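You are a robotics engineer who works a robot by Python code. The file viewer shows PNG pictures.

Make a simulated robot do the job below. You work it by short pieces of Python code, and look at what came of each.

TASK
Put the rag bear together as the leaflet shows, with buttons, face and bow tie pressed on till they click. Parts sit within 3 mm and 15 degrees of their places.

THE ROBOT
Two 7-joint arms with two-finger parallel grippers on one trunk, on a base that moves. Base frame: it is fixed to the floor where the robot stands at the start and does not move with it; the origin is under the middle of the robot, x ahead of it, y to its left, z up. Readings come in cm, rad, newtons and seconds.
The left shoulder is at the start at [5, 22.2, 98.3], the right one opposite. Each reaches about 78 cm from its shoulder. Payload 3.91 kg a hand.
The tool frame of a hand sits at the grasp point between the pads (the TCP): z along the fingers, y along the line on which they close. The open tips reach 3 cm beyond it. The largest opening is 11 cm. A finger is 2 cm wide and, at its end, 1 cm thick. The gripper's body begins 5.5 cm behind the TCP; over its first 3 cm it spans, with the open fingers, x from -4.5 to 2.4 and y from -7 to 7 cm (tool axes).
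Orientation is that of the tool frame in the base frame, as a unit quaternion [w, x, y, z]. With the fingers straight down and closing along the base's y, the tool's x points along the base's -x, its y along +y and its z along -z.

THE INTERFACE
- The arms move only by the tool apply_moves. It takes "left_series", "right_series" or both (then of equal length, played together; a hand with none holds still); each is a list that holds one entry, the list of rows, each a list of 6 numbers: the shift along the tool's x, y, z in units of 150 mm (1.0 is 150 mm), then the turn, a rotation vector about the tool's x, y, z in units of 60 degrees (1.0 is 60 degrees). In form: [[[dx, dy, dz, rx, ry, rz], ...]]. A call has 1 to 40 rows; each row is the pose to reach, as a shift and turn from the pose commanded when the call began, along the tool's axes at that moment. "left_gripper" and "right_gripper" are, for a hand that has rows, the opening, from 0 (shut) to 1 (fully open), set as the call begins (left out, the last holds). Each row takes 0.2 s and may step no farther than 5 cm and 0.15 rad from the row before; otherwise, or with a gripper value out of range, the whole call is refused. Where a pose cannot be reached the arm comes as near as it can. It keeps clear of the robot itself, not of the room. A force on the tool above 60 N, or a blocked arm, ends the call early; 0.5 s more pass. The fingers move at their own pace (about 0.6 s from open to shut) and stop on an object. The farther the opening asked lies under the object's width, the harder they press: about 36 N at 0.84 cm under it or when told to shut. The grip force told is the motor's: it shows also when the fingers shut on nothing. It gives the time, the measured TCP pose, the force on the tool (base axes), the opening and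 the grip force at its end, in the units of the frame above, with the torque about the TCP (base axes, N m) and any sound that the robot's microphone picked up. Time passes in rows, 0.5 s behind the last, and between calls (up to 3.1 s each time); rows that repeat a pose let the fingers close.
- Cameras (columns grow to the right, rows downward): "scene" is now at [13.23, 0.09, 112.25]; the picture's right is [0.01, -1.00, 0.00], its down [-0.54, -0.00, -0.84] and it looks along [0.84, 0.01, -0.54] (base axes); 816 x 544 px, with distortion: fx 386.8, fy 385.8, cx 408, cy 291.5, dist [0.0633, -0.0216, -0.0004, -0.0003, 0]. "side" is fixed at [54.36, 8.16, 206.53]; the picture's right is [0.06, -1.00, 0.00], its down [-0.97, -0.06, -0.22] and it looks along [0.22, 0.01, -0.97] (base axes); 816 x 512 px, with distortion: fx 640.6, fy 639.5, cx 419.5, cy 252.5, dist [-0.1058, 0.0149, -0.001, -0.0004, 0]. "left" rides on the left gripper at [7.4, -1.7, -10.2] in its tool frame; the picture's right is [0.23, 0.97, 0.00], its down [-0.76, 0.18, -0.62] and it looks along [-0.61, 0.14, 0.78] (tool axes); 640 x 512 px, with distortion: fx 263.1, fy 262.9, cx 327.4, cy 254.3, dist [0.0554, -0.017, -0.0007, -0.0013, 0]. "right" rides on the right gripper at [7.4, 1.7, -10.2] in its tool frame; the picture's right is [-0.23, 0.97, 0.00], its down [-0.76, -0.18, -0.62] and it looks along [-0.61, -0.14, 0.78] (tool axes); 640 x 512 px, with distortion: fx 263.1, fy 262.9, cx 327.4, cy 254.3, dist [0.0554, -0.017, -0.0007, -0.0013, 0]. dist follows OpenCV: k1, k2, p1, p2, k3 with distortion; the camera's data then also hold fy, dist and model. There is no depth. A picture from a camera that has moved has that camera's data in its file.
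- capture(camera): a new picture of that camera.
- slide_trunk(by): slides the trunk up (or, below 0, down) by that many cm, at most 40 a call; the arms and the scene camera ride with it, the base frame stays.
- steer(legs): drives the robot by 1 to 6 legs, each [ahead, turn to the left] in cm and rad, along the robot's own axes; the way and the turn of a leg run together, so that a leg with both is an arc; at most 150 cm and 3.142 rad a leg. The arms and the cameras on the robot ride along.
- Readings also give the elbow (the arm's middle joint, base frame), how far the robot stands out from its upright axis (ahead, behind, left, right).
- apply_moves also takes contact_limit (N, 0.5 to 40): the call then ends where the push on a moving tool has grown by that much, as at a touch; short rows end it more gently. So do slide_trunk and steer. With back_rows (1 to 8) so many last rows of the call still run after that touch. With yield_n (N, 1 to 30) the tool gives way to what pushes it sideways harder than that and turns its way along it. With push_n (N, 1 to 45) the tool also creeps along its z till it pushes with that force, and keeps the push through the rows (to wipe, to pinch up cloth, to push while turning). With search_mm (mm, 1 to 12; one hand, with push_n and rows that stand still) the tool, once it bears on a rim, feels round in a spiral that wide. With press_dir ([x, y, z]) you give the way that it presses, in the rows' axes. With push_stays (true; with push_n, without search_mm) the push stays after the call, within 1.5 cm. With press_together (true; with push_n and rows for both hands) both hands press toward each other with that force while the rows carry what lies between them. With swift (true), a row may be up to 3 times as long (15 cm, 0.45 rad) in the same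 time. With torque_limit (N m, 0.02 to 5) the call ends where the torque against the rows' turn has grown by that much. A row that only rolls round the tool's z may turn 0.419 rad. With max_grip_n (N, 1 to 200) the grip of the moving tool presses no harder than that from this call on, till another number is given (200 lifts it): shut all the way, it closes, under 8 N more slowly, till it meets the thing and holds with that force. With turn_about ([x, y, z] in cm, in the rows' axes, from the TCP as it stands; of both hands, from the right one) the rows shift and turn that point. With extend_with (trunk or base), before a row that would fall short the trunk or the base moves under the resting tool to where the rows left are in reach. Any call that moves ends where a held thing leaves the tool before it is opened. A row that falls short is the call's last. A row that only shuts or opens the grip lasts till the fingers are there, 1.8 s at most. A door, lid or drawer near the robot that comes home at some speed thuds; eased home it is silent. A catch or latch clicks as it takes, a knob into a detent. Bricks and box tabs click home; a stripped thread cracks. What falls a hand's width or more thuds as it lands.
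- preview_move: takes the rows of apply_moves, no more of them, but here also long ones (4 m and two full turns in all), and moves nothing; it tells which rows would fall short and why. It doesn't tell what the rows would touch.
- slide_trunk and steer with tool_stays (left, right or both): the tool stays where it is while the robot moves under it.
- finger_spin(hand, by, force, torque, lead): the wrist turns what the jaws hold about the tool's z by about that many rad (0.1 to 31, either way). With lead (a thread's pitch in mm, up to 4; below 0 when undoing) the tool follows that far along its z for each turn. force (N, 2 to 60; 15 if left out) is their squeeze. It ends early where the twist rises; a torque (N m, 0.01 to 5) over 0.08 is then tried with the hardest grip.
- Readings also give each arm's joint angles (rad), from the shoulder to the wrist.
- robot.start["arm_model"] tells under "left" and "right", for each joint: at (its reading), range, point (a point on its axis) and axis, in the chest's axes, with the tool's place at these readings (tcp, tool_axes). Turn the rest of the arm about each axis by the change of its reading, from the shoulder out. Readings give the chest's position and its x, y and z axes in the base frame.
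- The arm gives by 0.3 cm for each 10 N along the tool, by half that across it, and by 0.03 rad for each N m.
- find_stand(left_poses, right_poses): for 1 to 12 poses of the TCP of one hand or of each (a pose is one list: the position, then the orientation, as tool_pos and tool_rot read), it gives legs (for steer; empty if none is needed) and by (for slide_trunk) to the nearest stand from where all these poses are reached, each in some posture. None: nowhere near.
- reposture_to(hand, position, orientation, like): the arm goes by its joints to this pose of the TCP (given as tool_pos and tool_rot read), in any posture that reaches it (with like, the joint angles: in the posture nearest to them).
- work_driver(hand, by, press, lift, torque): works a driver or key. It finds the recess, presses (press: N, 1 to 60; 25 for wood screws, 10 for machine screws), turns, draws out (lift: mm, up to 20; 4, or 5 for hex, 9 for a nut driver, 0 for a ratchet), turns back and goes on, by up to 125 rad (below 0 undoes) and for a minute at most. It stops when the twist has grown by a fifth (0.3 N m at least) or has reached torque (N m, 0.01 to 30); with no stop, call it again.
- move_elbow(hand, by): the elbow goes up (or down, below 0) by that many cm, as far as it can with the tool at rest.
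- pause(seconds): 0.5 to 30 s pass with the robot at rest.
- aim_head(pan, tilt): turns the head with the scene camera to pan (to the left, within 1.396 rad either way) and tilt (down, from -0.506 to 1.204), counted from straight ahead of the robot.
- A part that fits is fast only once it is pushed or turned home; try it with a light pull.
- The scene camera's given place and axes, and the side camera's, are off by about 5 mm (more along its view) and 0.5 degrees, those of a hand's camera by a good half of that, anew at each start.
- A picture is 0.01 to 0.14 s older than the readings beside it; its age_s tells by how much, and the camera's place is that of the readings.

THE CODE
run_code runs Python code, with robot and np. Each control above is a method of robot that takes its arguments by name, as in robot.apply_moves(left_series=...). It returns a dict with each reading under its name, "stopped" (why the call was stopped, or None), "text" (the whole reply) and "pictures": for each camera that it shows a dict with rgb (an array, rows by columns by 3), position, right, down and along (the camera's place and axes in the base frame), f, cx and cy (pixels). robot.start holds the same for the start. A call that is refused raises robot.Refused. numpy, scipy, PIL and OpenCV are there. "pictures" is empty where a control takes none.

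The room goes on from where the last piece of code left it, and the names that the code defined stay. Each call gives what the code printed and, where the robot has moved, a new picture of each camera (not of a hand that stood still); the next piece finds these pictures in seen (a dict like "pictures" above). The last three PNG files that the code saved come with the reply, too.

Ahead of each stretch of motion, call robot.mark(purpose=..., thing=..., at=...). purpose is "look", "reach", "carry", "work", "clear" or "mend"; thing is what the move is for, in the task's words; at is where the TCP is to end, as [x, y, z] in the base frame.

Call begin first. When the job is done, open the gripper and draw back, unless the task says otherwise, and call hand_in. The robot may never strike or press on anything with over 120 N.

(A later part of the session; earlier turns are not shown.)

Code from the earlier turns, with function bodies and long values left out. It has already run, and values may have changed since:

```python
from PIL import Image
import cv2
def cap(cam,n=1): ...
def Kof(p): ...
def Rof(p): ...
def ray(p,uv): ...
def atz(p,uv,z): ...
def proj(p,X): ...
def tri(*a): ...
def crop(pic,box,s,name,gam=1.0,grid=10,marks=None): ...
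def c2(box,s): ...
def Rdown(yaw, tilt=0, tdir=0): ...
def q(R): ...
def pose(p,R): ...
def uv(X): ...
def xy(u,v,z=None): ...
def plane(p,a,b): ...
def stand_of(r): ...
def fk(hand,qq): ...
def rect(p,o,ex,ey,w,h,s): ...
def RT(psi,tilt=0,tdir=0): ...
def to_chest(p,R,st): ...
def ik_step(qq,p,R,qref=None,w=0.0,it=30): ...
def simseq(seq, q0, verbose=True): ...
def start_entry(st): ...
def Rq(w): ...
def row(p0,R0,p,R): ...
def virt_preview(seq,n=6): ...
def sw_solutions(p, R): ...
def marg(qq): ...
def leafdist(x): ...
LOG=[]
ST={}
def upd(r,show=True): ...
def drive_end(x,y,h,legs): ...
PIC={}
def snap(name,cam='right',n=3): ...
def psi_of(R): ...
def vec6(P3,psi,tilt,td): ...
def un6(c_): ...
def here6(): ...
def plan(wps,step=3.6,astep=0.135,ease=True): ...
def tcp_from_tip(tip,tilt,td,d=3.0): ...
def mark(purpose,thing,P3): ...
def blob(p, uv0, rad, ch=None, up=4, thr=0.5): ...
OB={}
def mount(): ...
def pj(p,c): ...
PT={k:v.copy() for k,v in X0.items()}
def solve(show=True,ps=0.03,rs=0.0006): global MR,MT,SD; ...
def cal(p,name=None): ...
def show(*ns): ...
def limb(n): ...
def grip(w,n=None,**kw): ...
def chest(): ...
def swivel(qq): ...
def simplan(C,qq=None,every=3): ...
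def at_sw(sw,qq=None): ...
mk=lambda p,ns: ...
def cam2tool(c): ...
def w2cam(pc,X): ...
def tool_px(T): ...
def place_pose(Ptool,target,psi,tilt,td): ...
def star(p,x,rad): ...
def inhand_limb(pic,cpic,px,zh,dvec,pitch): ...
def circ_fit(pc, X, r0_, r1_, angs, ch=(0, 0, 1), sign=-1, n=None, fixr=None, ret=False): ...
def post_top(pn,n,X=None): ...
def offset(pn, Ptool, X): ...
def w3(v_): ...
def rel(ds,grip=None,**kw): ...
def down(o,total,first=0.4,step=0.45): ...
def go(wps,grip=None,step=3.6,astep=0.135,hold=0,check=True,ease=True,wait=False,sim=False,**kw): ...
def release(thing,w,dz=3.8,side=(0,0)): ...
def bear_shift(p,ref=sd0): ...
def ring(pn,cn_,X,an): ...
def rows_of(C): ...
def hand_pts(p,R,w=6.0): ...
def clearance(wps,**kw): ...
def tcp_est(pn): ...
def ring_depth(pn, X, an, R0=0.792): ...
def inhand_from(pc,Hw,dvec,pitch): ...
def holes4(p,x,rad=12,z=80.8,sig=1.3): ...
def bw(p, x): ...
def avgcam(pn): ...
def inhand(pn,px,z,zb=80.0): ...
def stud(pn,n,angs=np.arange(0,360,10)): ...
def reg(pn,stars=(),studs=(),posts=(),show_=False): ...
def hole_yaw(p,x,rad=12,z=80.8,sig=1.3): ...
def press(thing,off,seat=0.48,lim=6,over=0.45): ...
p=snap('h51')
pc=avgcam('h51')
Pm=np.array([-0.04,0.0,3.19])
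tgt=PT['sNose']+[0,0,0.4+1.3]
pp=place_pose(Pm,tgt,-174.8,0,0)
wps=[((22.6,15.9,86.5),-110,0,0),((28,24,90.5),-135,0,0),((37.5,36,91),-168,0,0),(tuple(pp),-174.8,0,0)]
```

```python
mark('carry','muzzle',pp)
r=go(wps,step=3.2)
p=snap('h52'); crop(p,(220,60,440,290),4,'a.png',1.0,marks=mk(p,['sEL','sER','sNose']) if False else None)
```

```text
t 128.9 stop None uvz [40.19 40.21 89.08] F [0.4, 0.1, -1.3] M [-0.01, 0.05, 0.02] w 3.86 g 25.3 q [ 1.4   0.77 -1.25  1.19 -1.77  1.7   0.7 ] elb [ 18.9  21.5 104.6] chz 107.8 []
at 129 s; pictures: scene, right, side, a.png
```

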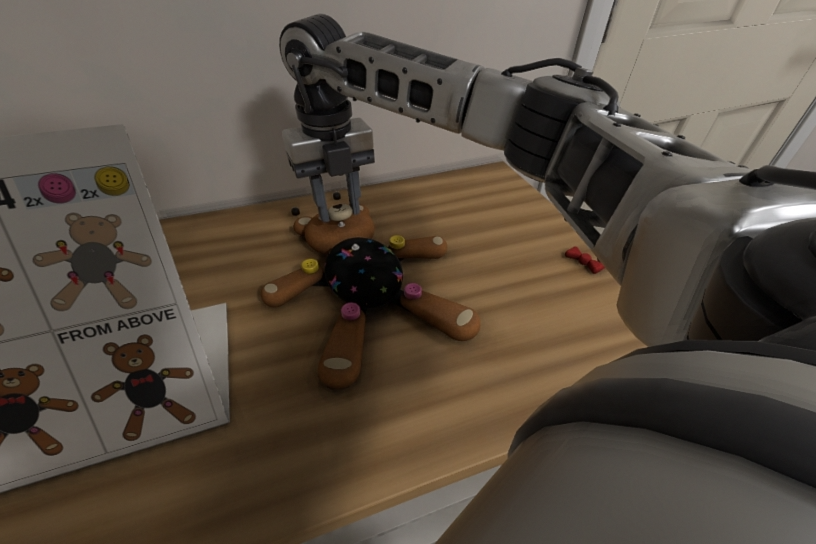

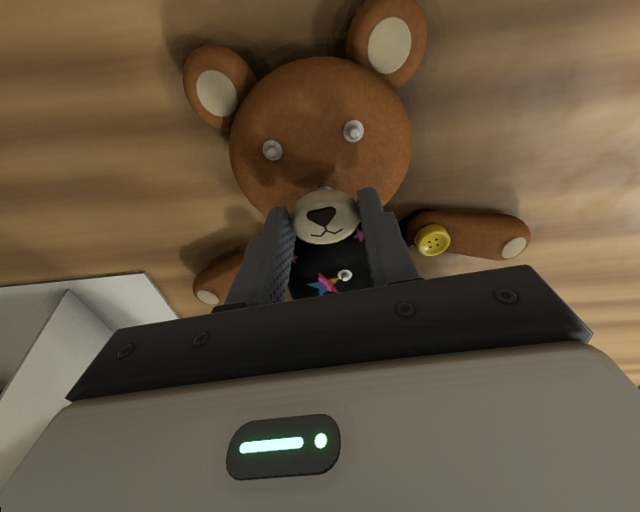

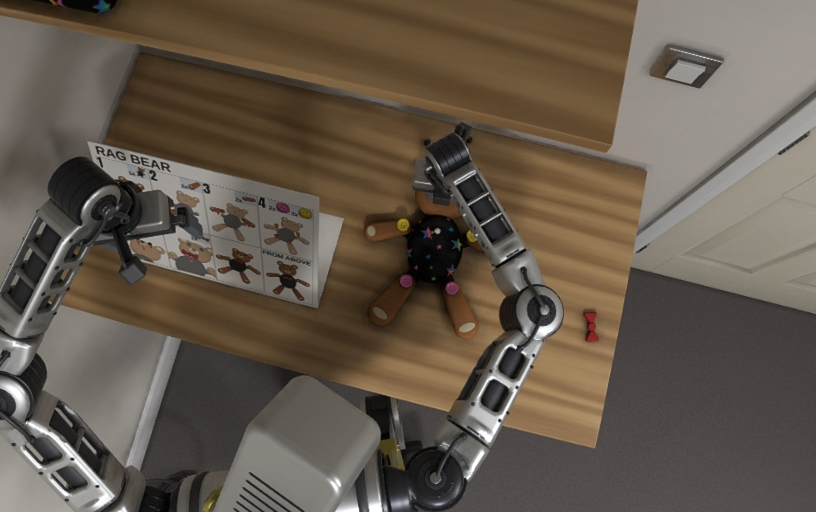

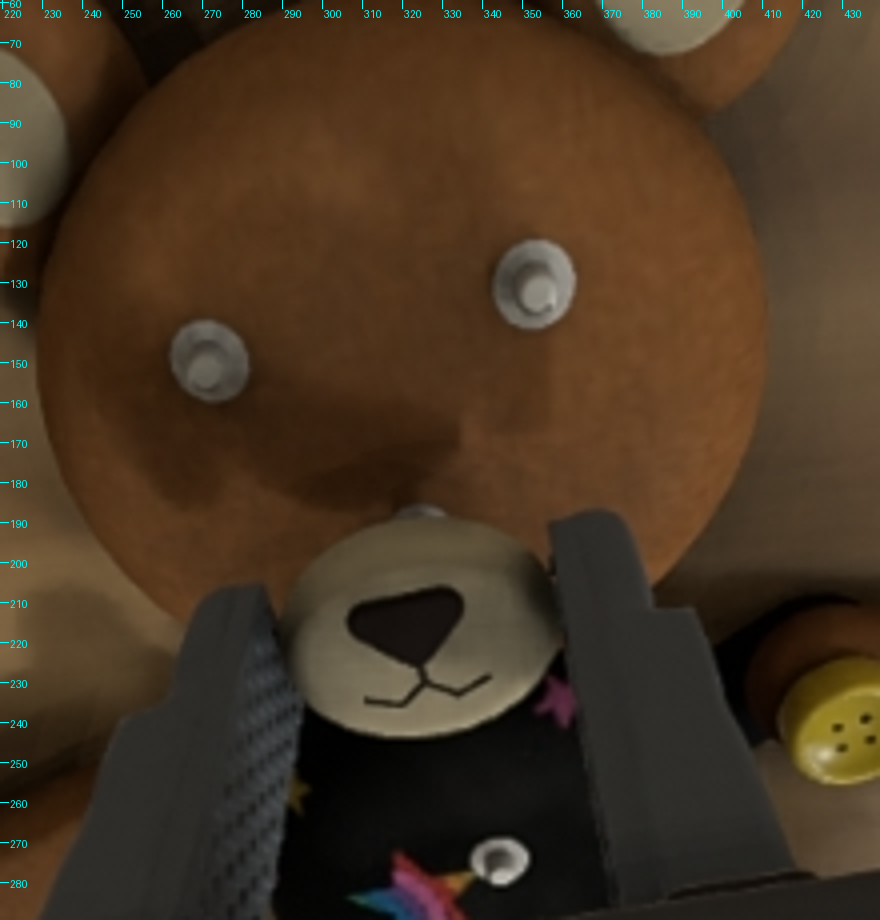

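```python
reg('h52',studs=('sEL','sER','sBow'))
off=offset('h52',Pm,PT['sNose']+[0,0,0.4]);print(off, psi_of(ST['R']))
pc=cal(PIC['h52'],'h52')
ring=[proj(pc,PT['sNose']+0.55*np.array([np.cos(a),np.sin(a),0]))[0] for a in np.arange(0,6.28,0.5)]
crop(PIC['h52'],(290,165,360,215),12,'a.png',1.0,marks=ring)
print({k:uv(PT[k]).round(2) for k in ['sNose','sEL','sER','sBow']})
```

```text
{'sEL': [0.1, 0.0], 'sER': [0.1, -0.0], 'sBow': [-0.0, 0.0]} [0.17 0.04 0.01]
[ 0.242 -0.063 -1.537] (np.float64(185.59170499943318), np.float64(0.3437691768140405), np.float64(8.170852499716583))
{'sNose': array([40.49, 40.12, 84.01]), 'sEL': array([43.47, 42.7 , 84.02]), 'sER': array([43.89, 38.13, 84.02]), 'sBow': array([33.71, 39.51, 84.24])}
at 129 s; pictures: a.png
```

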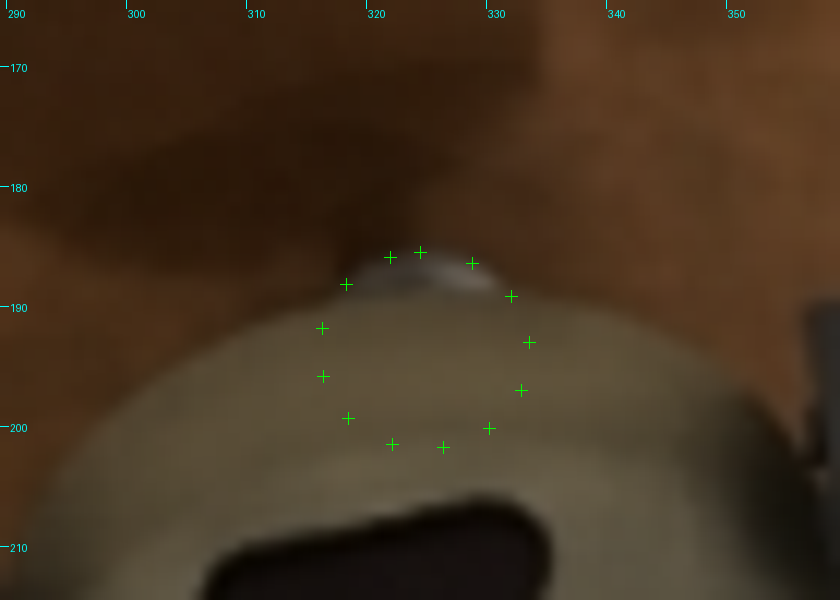

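```python
print(tcp_est('h52'))
for k in ['h50','h51','h52']:
    p=PIC[k];print(k,uv(p['position']).round(2),uv(p['tp']).round(2))
print(LOG[-1]['text'])
```

```text
[93.909  5.775 89.139]
h50 [26.06 21.36 93.32] [22.12 15.11 83.16]
h51 [26.06 21.37 93.31] [22.11 15.11 83.16]
h52 [47.7  39.32 99.27] [40.19 40.21 89.08]
time_s: 128.9
left_tool_pos: [74.67, 47.31, 120.07]
left_tool_rot: [0.0, -0.113, 0.994, 0.001]
left_ft_force: [-0.4, -0.2, 0.7]
left_moment: [0.02, -0.01, 0.0]
left_grip_width: 11.01
left_finger_force: 0.0
left_joint angles: [2.304, 0.332, -1.714, 1.086, -0.986, 1.974, -2.316]
left_elbow: [52.51, 60.5, 126.81]
right_tool_pos: [93.84, 5.81, 89.08]
right_tool_rot: [0.0, 0.999, -0.045, 0.003]
right_ft_force: [0.4, 0.1, -1.3]
right_moment: [-0.01, 0.05, 0.02]
right_grip_width: 3.86
right_finger_force: 25.3
right_joint angles: [1.4, 0.77, -1.251, 1.187, -1.766, 1.703, 0.7]
right_elbow: [69.45, -8.58, 104.63]
right joints allow a turn about the tool's z of: [2.269, -3.665]
trunk travel left (down, up): [-32.3, 16.0]
robot x, y, heading: [32.93, 25.27, 0.23]
stands out: [63.9, 29.3, 36.8, 48.2]
chest position: [33.11, 25.4, 107.8]
chest axes: [[0.9747, 0.2234, -0.0001], [-0.2234, 0.9747, -0.0001], [0.0, 0.0001, 1.0]]
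head pan, tilt: [-0.75, 0.782]
at 129 s; pictures: none, as the robot has not moved
```

```python
r=press('muzzle',off,seat=0.42,lim=7,over=0.45)
p=snap('h53'); crop(p,(220,60,440,290),4,'a.png',1.0)
```

```text
t 131.3 stop stopped in row 9 (right hand): the force on the tool changed by as much as was asked; the commanded pose now lies on the row's line, as far along as the tool got uvz [40.48 40.06 87.4 ] F [0.4, -0.3, 1.1] M [0.06, 0.04, -0.03] w 3.86 g 24.9 q [ 1.37  0.76 -1.26  1.17 -1.77  1.67  0.69] elb [ 19.   21.2 103.8] chz 107.79 ['heard: snap']
went 1.68 of 1.96
at 131 s; pictures: scene, right, side, a.png
```

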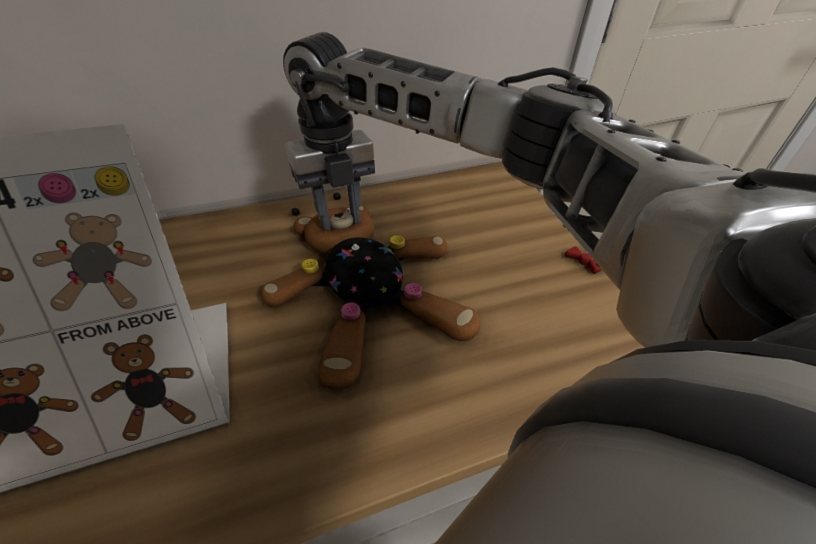

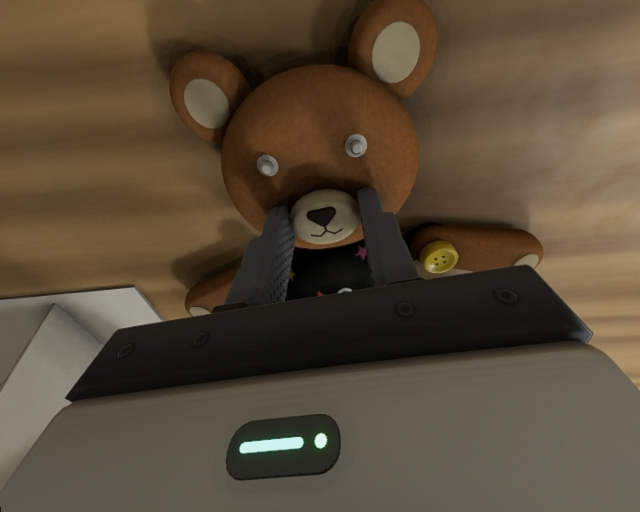

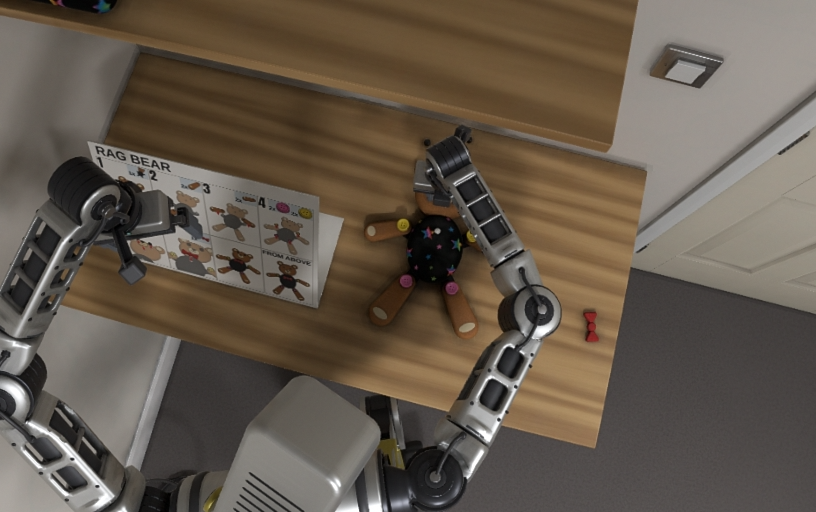

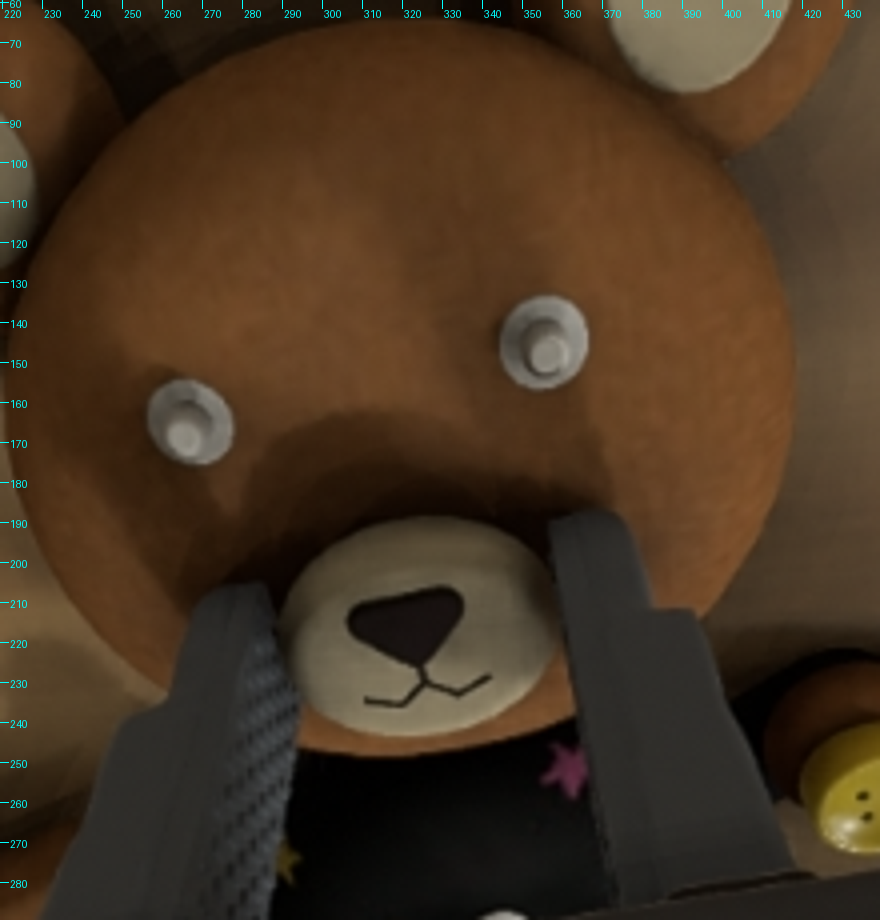

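```python
reg('h53',studs=('sEL','sER'))
print(offset('h53',Pm,PT['sNose']))
print(sorted(PT.keys()))
print([k for k in OB if 'eye' in k[1]])
s=snap('sd6','side',5); c=snap('sc11','scene',5)
a=crop(s,(410,120,490,165),11,None,0.8)
b=crop(c,(280,180,360,225),11,None,0.8)
im=Image.new('RGB',(880,990));im.paste(a,(0,0));im.paste(b,(0,495));im.save('a.png')
crop(c,(295,180,385,250),10,'b.png',0.8)
```

```text
{'sEL': [0.0, -0.1], 'sER': [-0.1, 0.0]} [-0.09 -0.01  0.02]
[-0.01  -0.015 -0.217]
['armL_h', 'armL_p', 'armR_h', 'armR_p', 'bAL', 'bl1', 'bl2', 'bow', 'earL', 'earR', 'eyeL', 'eyeR', 'g1', 'g2', 'k1', 'k2', 'legD_h', 'legD_p', 'legL_h', 'legL_p', 'legR_h', 'legR_p', 'lf', 'mA', 'mB', 'mJ', 'nose', 'pAL', 'pAR', 'pLL', 'pLR', 'pk1', 'pk2', 'rb1', 'rb2', 'rb3', 'rb4', 'sBow', 'sEL', 'sER', 'sNose', 'tBR', 'tFR', 'y1', 'y2']
[('sc0', 'eyeR'), ('sd0', 'eyeR'), ('h1', 'eyeL'), ('sd0', 'eyeL'), ('h5', 'eyeL'), ('h5', 'eyeR'), ('h20', 'eyeL')]
at 131 s; pictures: a.png, b.png
```

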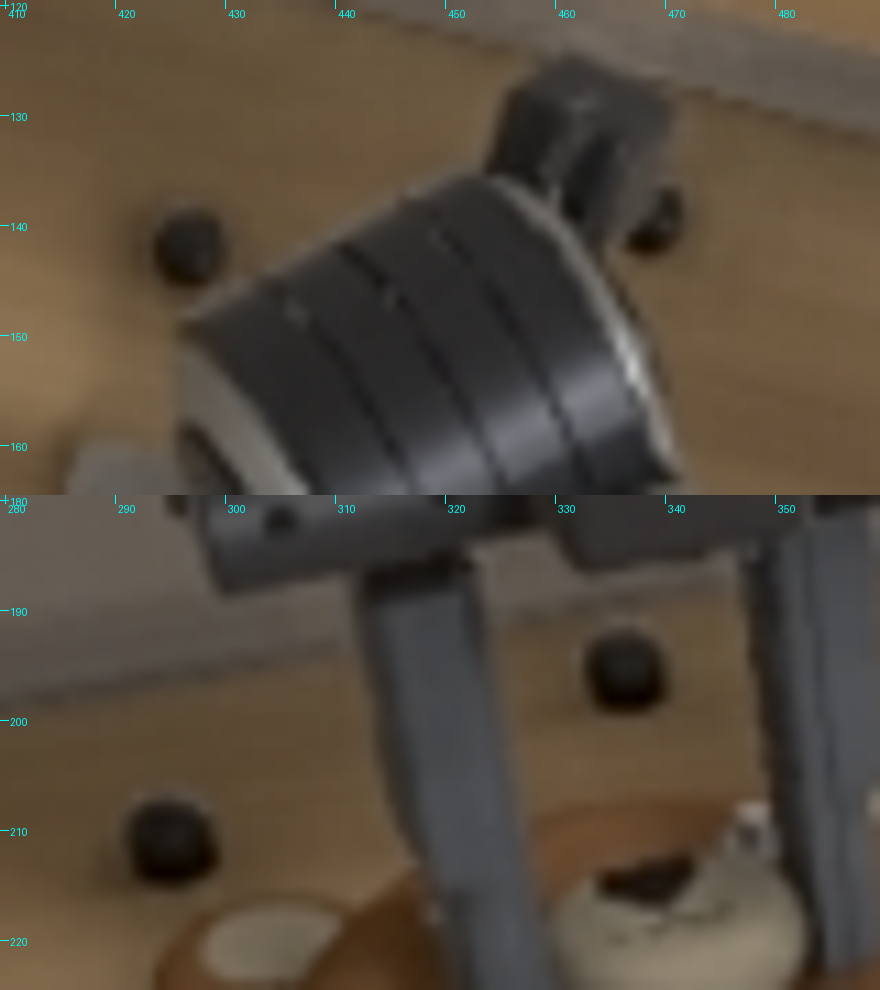

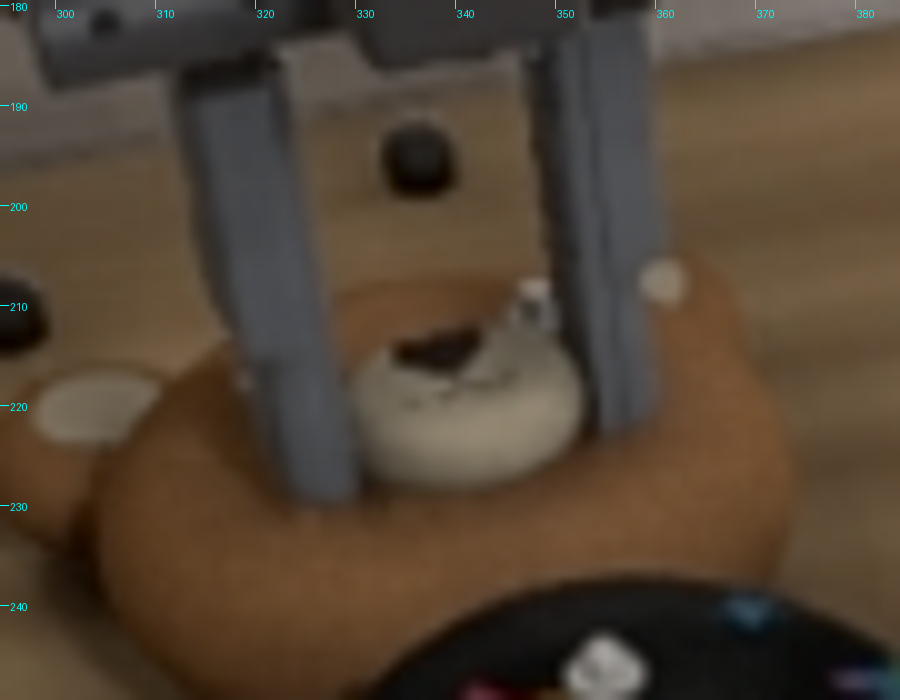

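```python
print({k:(uv(PT[k]).round(2),SD[k].round(2)) for k in ['eyeL','eyeR','bow']})
r=release('muzzle',4.9,3.2)
p=snap('h54'); crop(p,(200,40,450,290),4,'a.png',1.0)
```

```text
{'eyeL': (array([52.97, 46.42, 80.27]), array([0.08, 0.07, 0.16])), 'eyeR': (array([55.88, 38.07, 80.28]), array([0.1 , 0.1 , 0.16])), 'bow': (array([23.26,  5.35, 80.95]), array([0.18, 0.14, 0.22]))}
t 132.7 stop None uvz [40.46 39.95 90.68] F [-1.2, 0.1, 0.6] M [-0.03, -0.02, -0.01] w 4.87 g 0.1 q [ 1.43  0.76 -1.24  1.17 -1.76  1.73  0.69] elb [ 18.9  21.2 104.9] chz 107.8 []
at 133 s; pictures: scene, right, side, a.png
```

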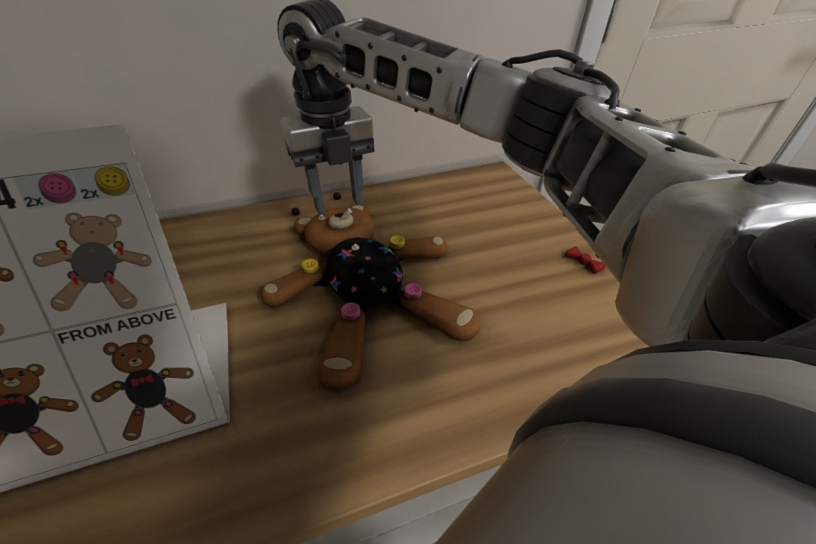

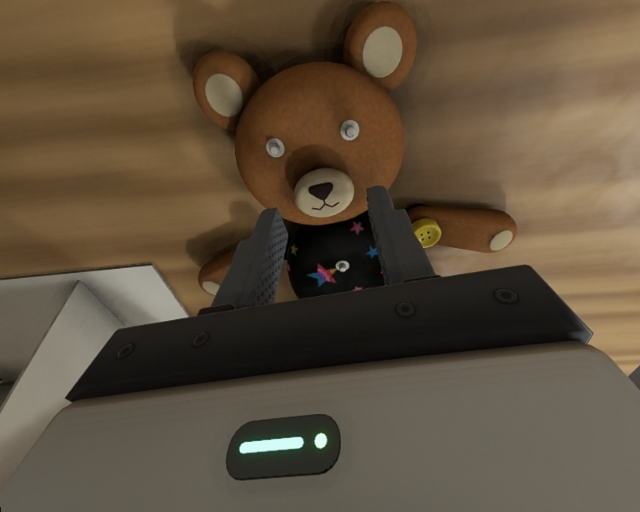

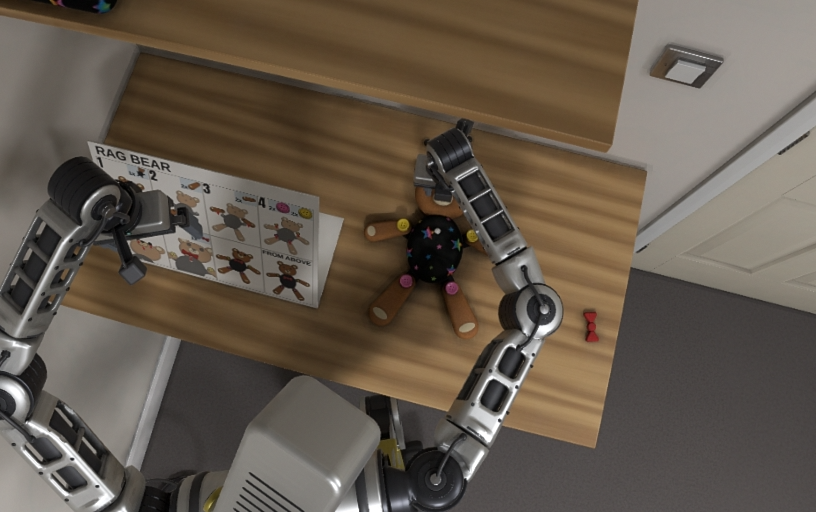

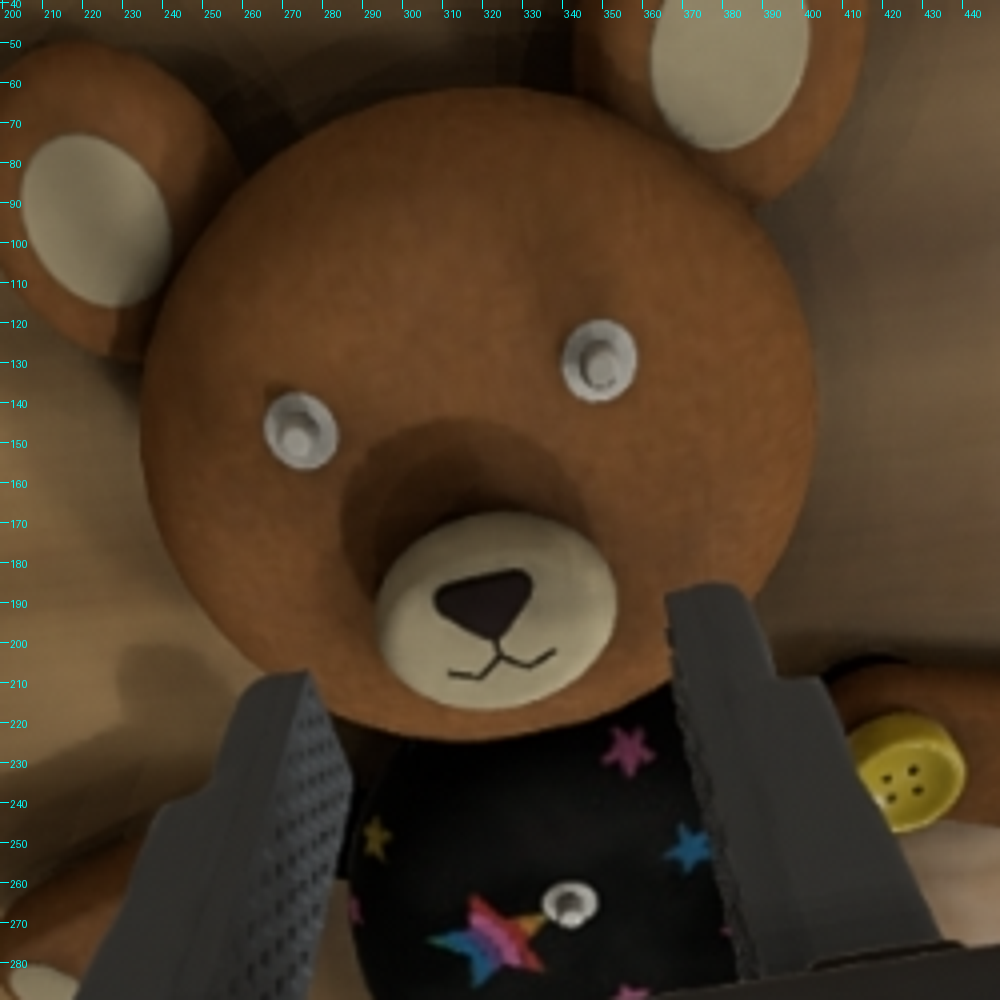

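```python
reg('h54',studs=('sEL','sER','sBow'))
def eye_pose(E,psi,tilt,zc=0.14,d=0.35):
    td=psi+180;a=np.radians(td);Cw=xy(E[0]-d*np.cos(a),E[1]-d*np.sin(a),80.0+zc)
    return uv(Cw-RT(psi,tilt,td).apply([-0.95,0,3.0]))
EL=uv(PT['eyeL']);g=eye_pose(EL,-168,23,0.8);print(g)
wps=[((44.5,42.2,91),-172,8,12),((50,45.3,88.3),-169,19,12),(tuple(g),-168,23,12)]
clearance(wps,step=2.6)
go(wps,step=2.6,sim=2)
```

```text
{'sEL': [0.1, 0.0], 'sER': [-0.0, 0.1], 'sBow': [-0.0, -0.0]} [0.05 0.07 0.05]
[52.353 46.283 83.933]
0 [  42.   41.   91. -174.    3.    1.] wrist 22.5 fore 22.5 hand 16.9 maxu 52.0 tipz 87.8 bodyz 96.2 elb [ 19.  22. 105.] j [0.74 1.13 1.7  0.66] 0.0
1 [  44.   42.   91. -172.    6.    1.] wrist 22.2 fore 22.2 hand 17.1 maxu 53.5 tipz 87.9 bodyz 95.9 elb [ 19.  23. 106.] j [0.69 1.06 1.64 0.61] 0.0
2 [  46.   43.   91. -171.   10.    2.] wrist 21.9 fore 21.9 hand 17.5 maxu 54.9 tipz 87.6 bodyz 95.3 elb [ 20.  25. 106.] j [0.64 0.98 1.56 0.56] 0.0
3 [  48.   44.   90. -170.   14.    3.] wrist 21.5 fore 21.4 hand 18.3 maxu 56.2 tipz 86.8 bodyz 94.1 elb [ 20.  26. 105.] j [0.59 0.91 1.47 0.52] 0.0
4 [  50.   45.   89. -169.   18.    4.] wrist 21.4 fore 21.0 hand 19.5 maxu 57.3 tipz 85.5 bodyz 92.5 elb [ 20.  28. 105.] j [0.55 0.83 1.37 0.49] 0.0
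5 [  51.   46.   87. -169.   20.    4.] wrist 21.5 fore 20.7 hand 20.9 maxu 58.3 tipz 83.8 bodyz 90.5 elb [ 20.  29. 104.] j [0.5  0.74 1.28 0.45] 0.0
6 [  52.   46.   85. -168.   22.    5.] wrist 22.0 fore 20.7 hand 22.5 maxu 58.9 tipz 81.7 bodyz 88.1 elb [ 20.  30. 103.] j [0.45 0.64 1.19 0.41] 0.0
7 [  52.   46.   84. -168.   22.    5.] wrist 22.2 fore 20.7 hand 23.1 maxu 59.2 tipz 80.8 bodyz 87.2 elb [ 20.  31. 103.] j [0.43 0.61 1.16 0.39] 0.0
0 [  42.   41.   91. -174.    3.    1.] [ 1.44  0.74 -1.25  1.13 -1.79  1.7   0.66] sw 104 elb [ 19.  22. 105.] 0.0
2 [  46.   43.   91. -171.   10.    2.] [ 1.46  0.64 -1.26  0.98 -1.87  1.56  0.56] sw 105 elb [ 20.  25. 106.] 0.0
4 [  50.   45.   89. -169.   18.    4.] [ 1.44  0.55 -1.28  0.83 -1.95  1.37  0.49] sw 104 elb [ 20.  28. 105.] 0.0
6 [  52.   46.   85. -168.   22.    5.] [ 1.39  0.45 -1.29  0.64 -1.98  1.19  0.41] sw 104 elb [ 20.  30. 103.] 0.0
7 [  52.   46.   84. -168.   22.    5.] [ 1.37  0.43 -1.29  0.61 -1.99  1.16  0.39] sw 104 elb [ 20.  31. 103.] 0.0
8 every row is in reach
at 133 s; pictures: scene, side
```

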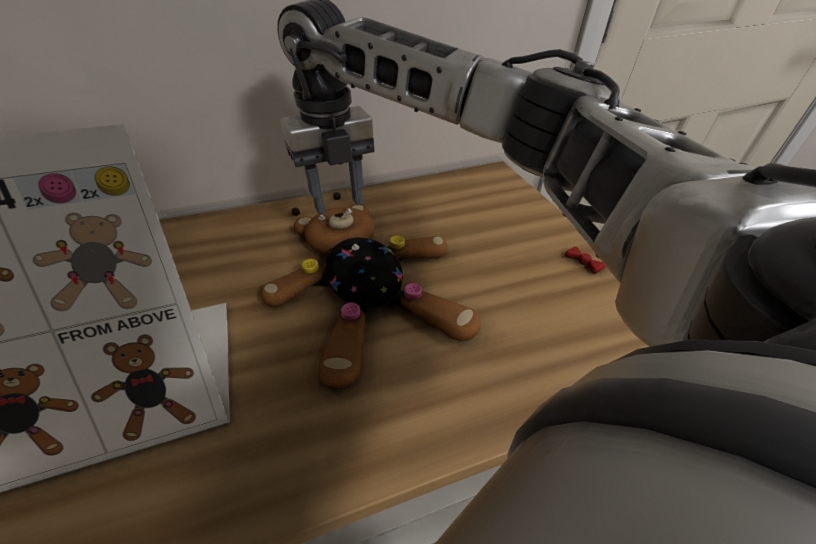

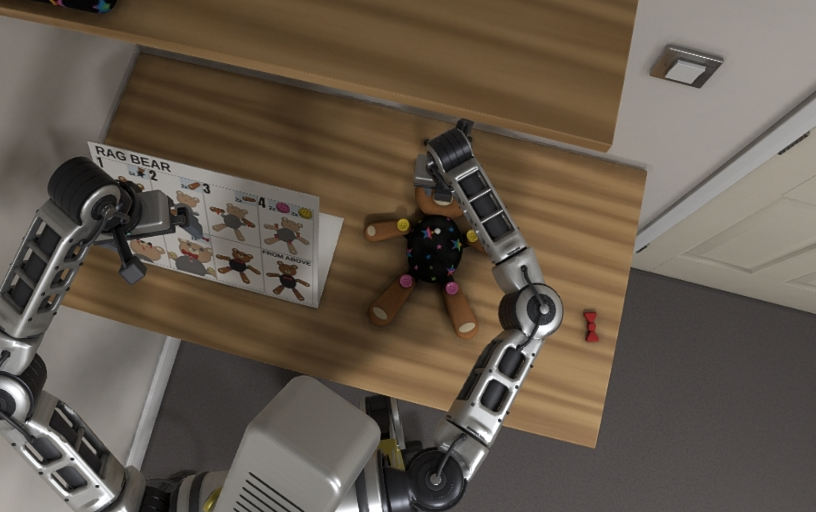

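```python
c=snap('sc12','scene',5);s=snap('sd7','side',5)
crop(c,(160,130,520,230),2.8,'a.png',0.7,grid=20)
crop(s,(400,95,640,185),4,'b.png',0.7,grid=10)
pcS=cal(s,None);pcC=cal(c,None)
Hp=hand_pts(ST['p'],ST['R'])
mS=[proj(pcS,xy(*h))[0] for h in Hp[12:20]]+[proj(pcS,xy(60,v,80))[0] for v in (0,10,20,30,40,50)]
crop(s,(400,95,640,185),4,'b.png',0.7,grid=10,marks=mS)
mC=[proj(pcC,xy(*h))[0] for h in Hp[:20]]+[proj(pcC,xy(60,v,80))[0] for v in (0,10,20,30,40,50,60)]
crop(c,(160,70,520,230),2.8,'a.png',0.7,grid=20,marks=mC)
```

```text
at 133 s; pictures: b.png, a.png
```

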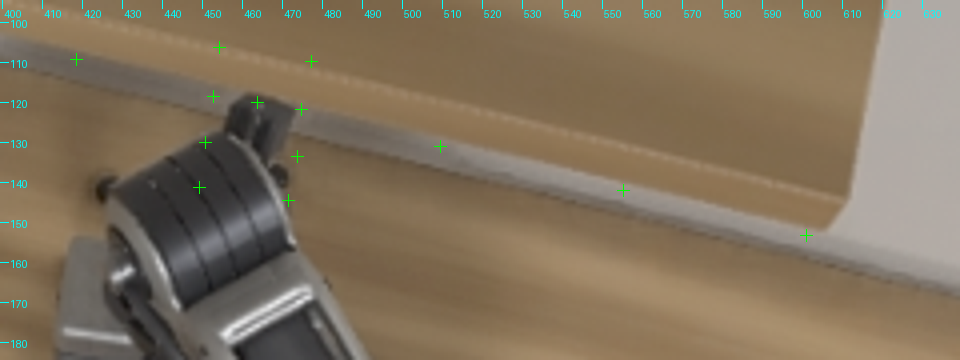

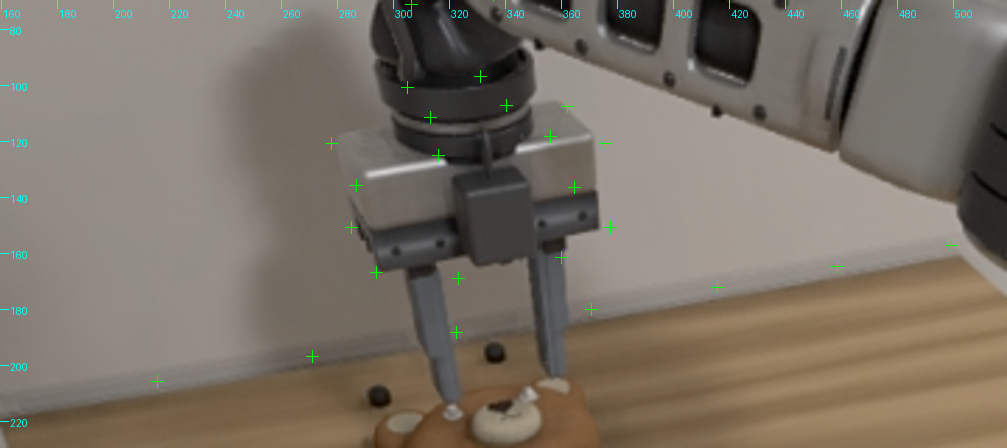

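```python
g=eye_pose(EL,-168,24,0.75)
wps=[((44.5,42.2,90.9),-172,8,12),((50,45.3,88.3),-169,20,12),(tuple(g),-168,24,12)]
mark('reach','left eye',eye_pose(EL,-168,24))
r=go(wps,step=2.6,grip=3.2)
p=snap('h55'); crop(p,(270,150,390,270),7,'a.png',0.7)
```

```text
t 134.7 stop None uvz [52.37 46.23 83.74] F [-0.1, -0.8, 0.1] M [0.02, 0.01, 0.02] w 3.14 g 0.1 q [ 1.37  0.44 -1.29  0.64 -1.99  1.15  0.41] elb [ 20.1  30.5 102.8] chz 107.8 []
at 135 s; pictures: scene, right, side, a.png
```

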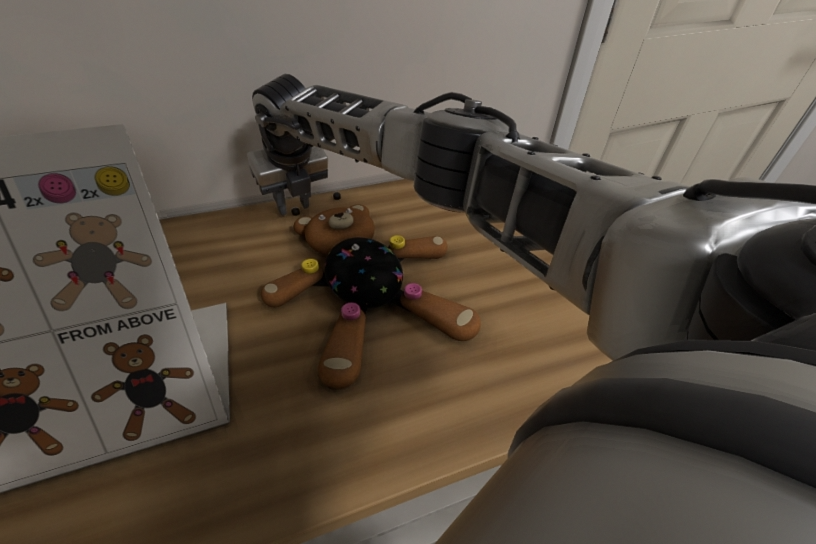

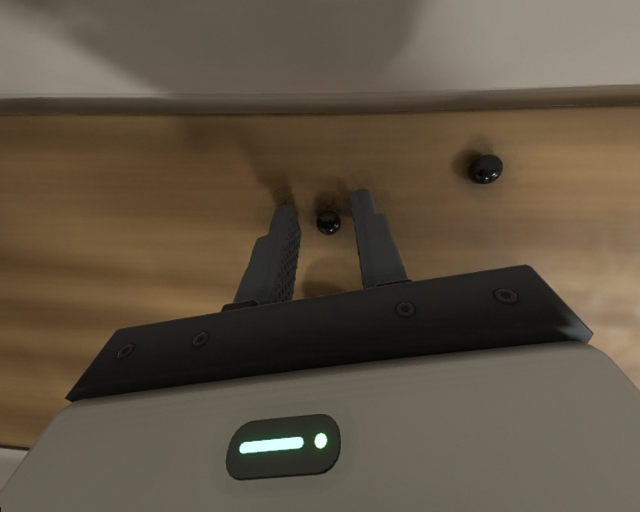

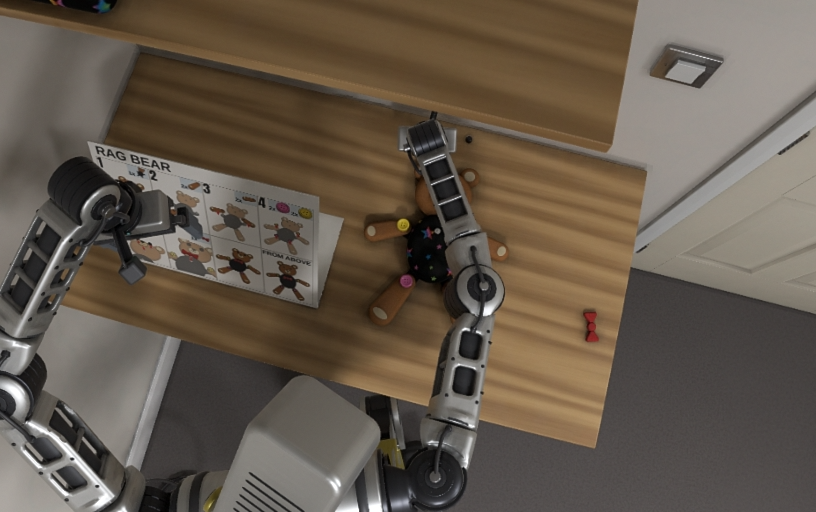

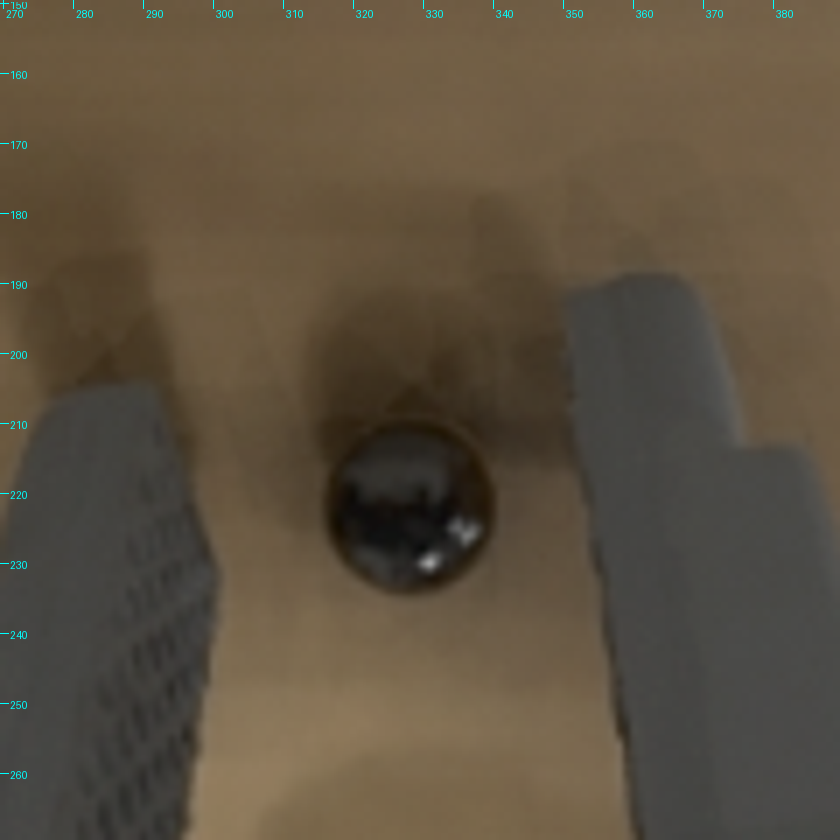

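```python
crop(PIC['h55'],(455,140,515,200),12,'a.png',0.7,grid=5)
def eyefit(pn,c0,r0=12,thr=0.55):
    im=PIC[pn]['rgb'].astype(float).mean(2);from scipy.ndimage import map_coordinates as mc
    c=np.array(c0,float)
    for it in range(3):
        P=[]
        for a in np.radians(np.arange(0,360,10)):
            rr=np.arange(r0*0.65,r0*1.4,0.1);d=np.array([np.cos(a),np.sin(a)]);v=mc(PIC[pn]['rgb'][...,0].astype(float),[c[1]+rr*d[1],c[0]+rr*d[0]],order=3)
            g_=np.gradient(v);P.append(c+rr[np.argmax(g_)]*d)
        P=np.array(P);e=cv2.fitEllipse(P.astype(np.float32));c=np.array(e[0])
    return c,e[1],P
c,ax,P=eyefit('h55',(328,222));print(c,ax)
pc=avgcam('h55')
for z in (80.3,80.5): 
    X=atz(pc,c,z);print(uv(X).round(2),cam2tool(w2cam(pc,X)).round(2),np.array(ax)*np.linalg.norm(X-pc['position'])/263)
c2,ax2,P2=eyefit('h55',(485,169),15);print(c2,ax2,uv(atz(pc,c2,80.5)))
print('corner',uv(ST['p']+ST['R'].apply([-0.95,0,3])),psi_of(ST['R']))
crop(PIC['h55'],(305,200,350,245),16,'b.png',0.6,grid=5,marks=P)
```

```text
[327.346 221.149] (24.515750885009766, 24.951635360717773)
[52.99 46.39 80.3 ] [-0.79  0.02  3.46] [1.488 1.515]
[53.01 46.37 80.5 ] [-0.69  0.04  3.29] [1.469 1.495]
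[483.997 167.851] (29.28568458557129, 36.34367370605469) [55.931 38.078 80.5  ]
corner [52.699 46.298 80.612] (np.float64(-167.96250857164927), np.float64(23.76514847476912), np.float64(11.949997941256054))
at 135 s; pictures: a.png, b.png
```

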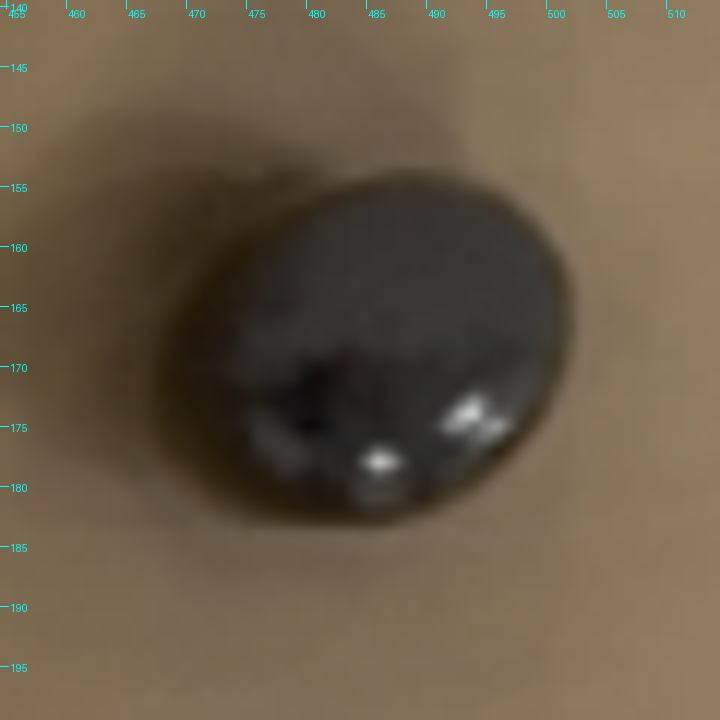

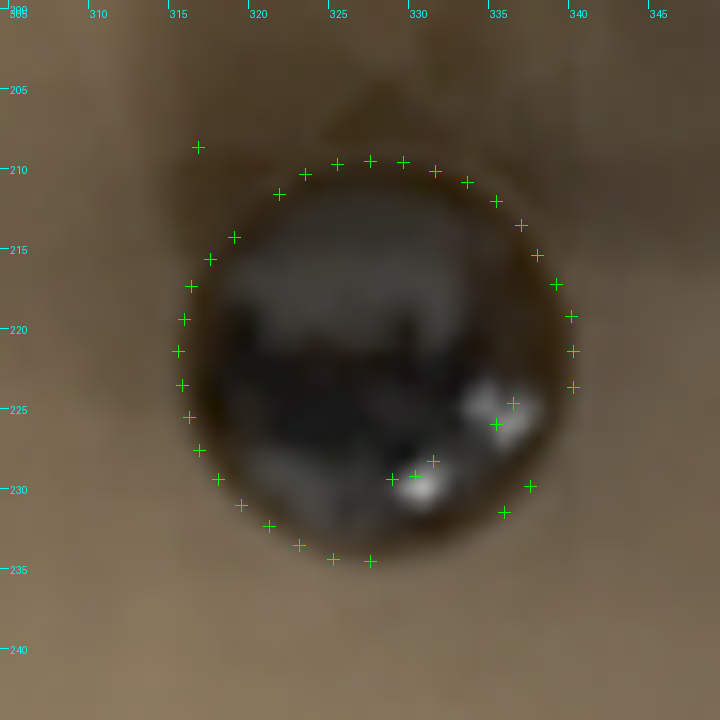

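```python
r=rel([(-0.05,0.03,-0.25),(-0.08,0.04,-0.46)],contact_limit=2.5)
print('corner',uv(ST['p']+ST['R'].apply([-0.95,0,3])))
if not r['stopped']:
    r=grip(0,25)
p=snap('h56'); crop(p,(290,180,370,260),10,'a.png',0.6,grid=5)
```

```text
t 135.5 stop None uvz [52.31 46.42 83.28] F [1.1, -0.7, 0.1] M [0.0, -0.01, 0.0] w 3.14 g 0.2 q [ 1.36  0.44 -1.29  0.64 -2.    1.14  0.41] elb [ 20.1  30.3 102.6] chz 107.8 []
corner [52.642 46.49  80.152]
t 136.5 stop None uvz [52.31 46.43 83.29] F [0.4, 0.7, -0.4] M [-0.02, 0.04, -0.01] w 1.37 g 23.2 q [ 1.36  0.44 -1.29  0.64 -2.    1.14  0.41] elb [ 20.1  30.3 102.6] chz 107.8 []
at 137 s; pictures: scene, right, side, a.png
```

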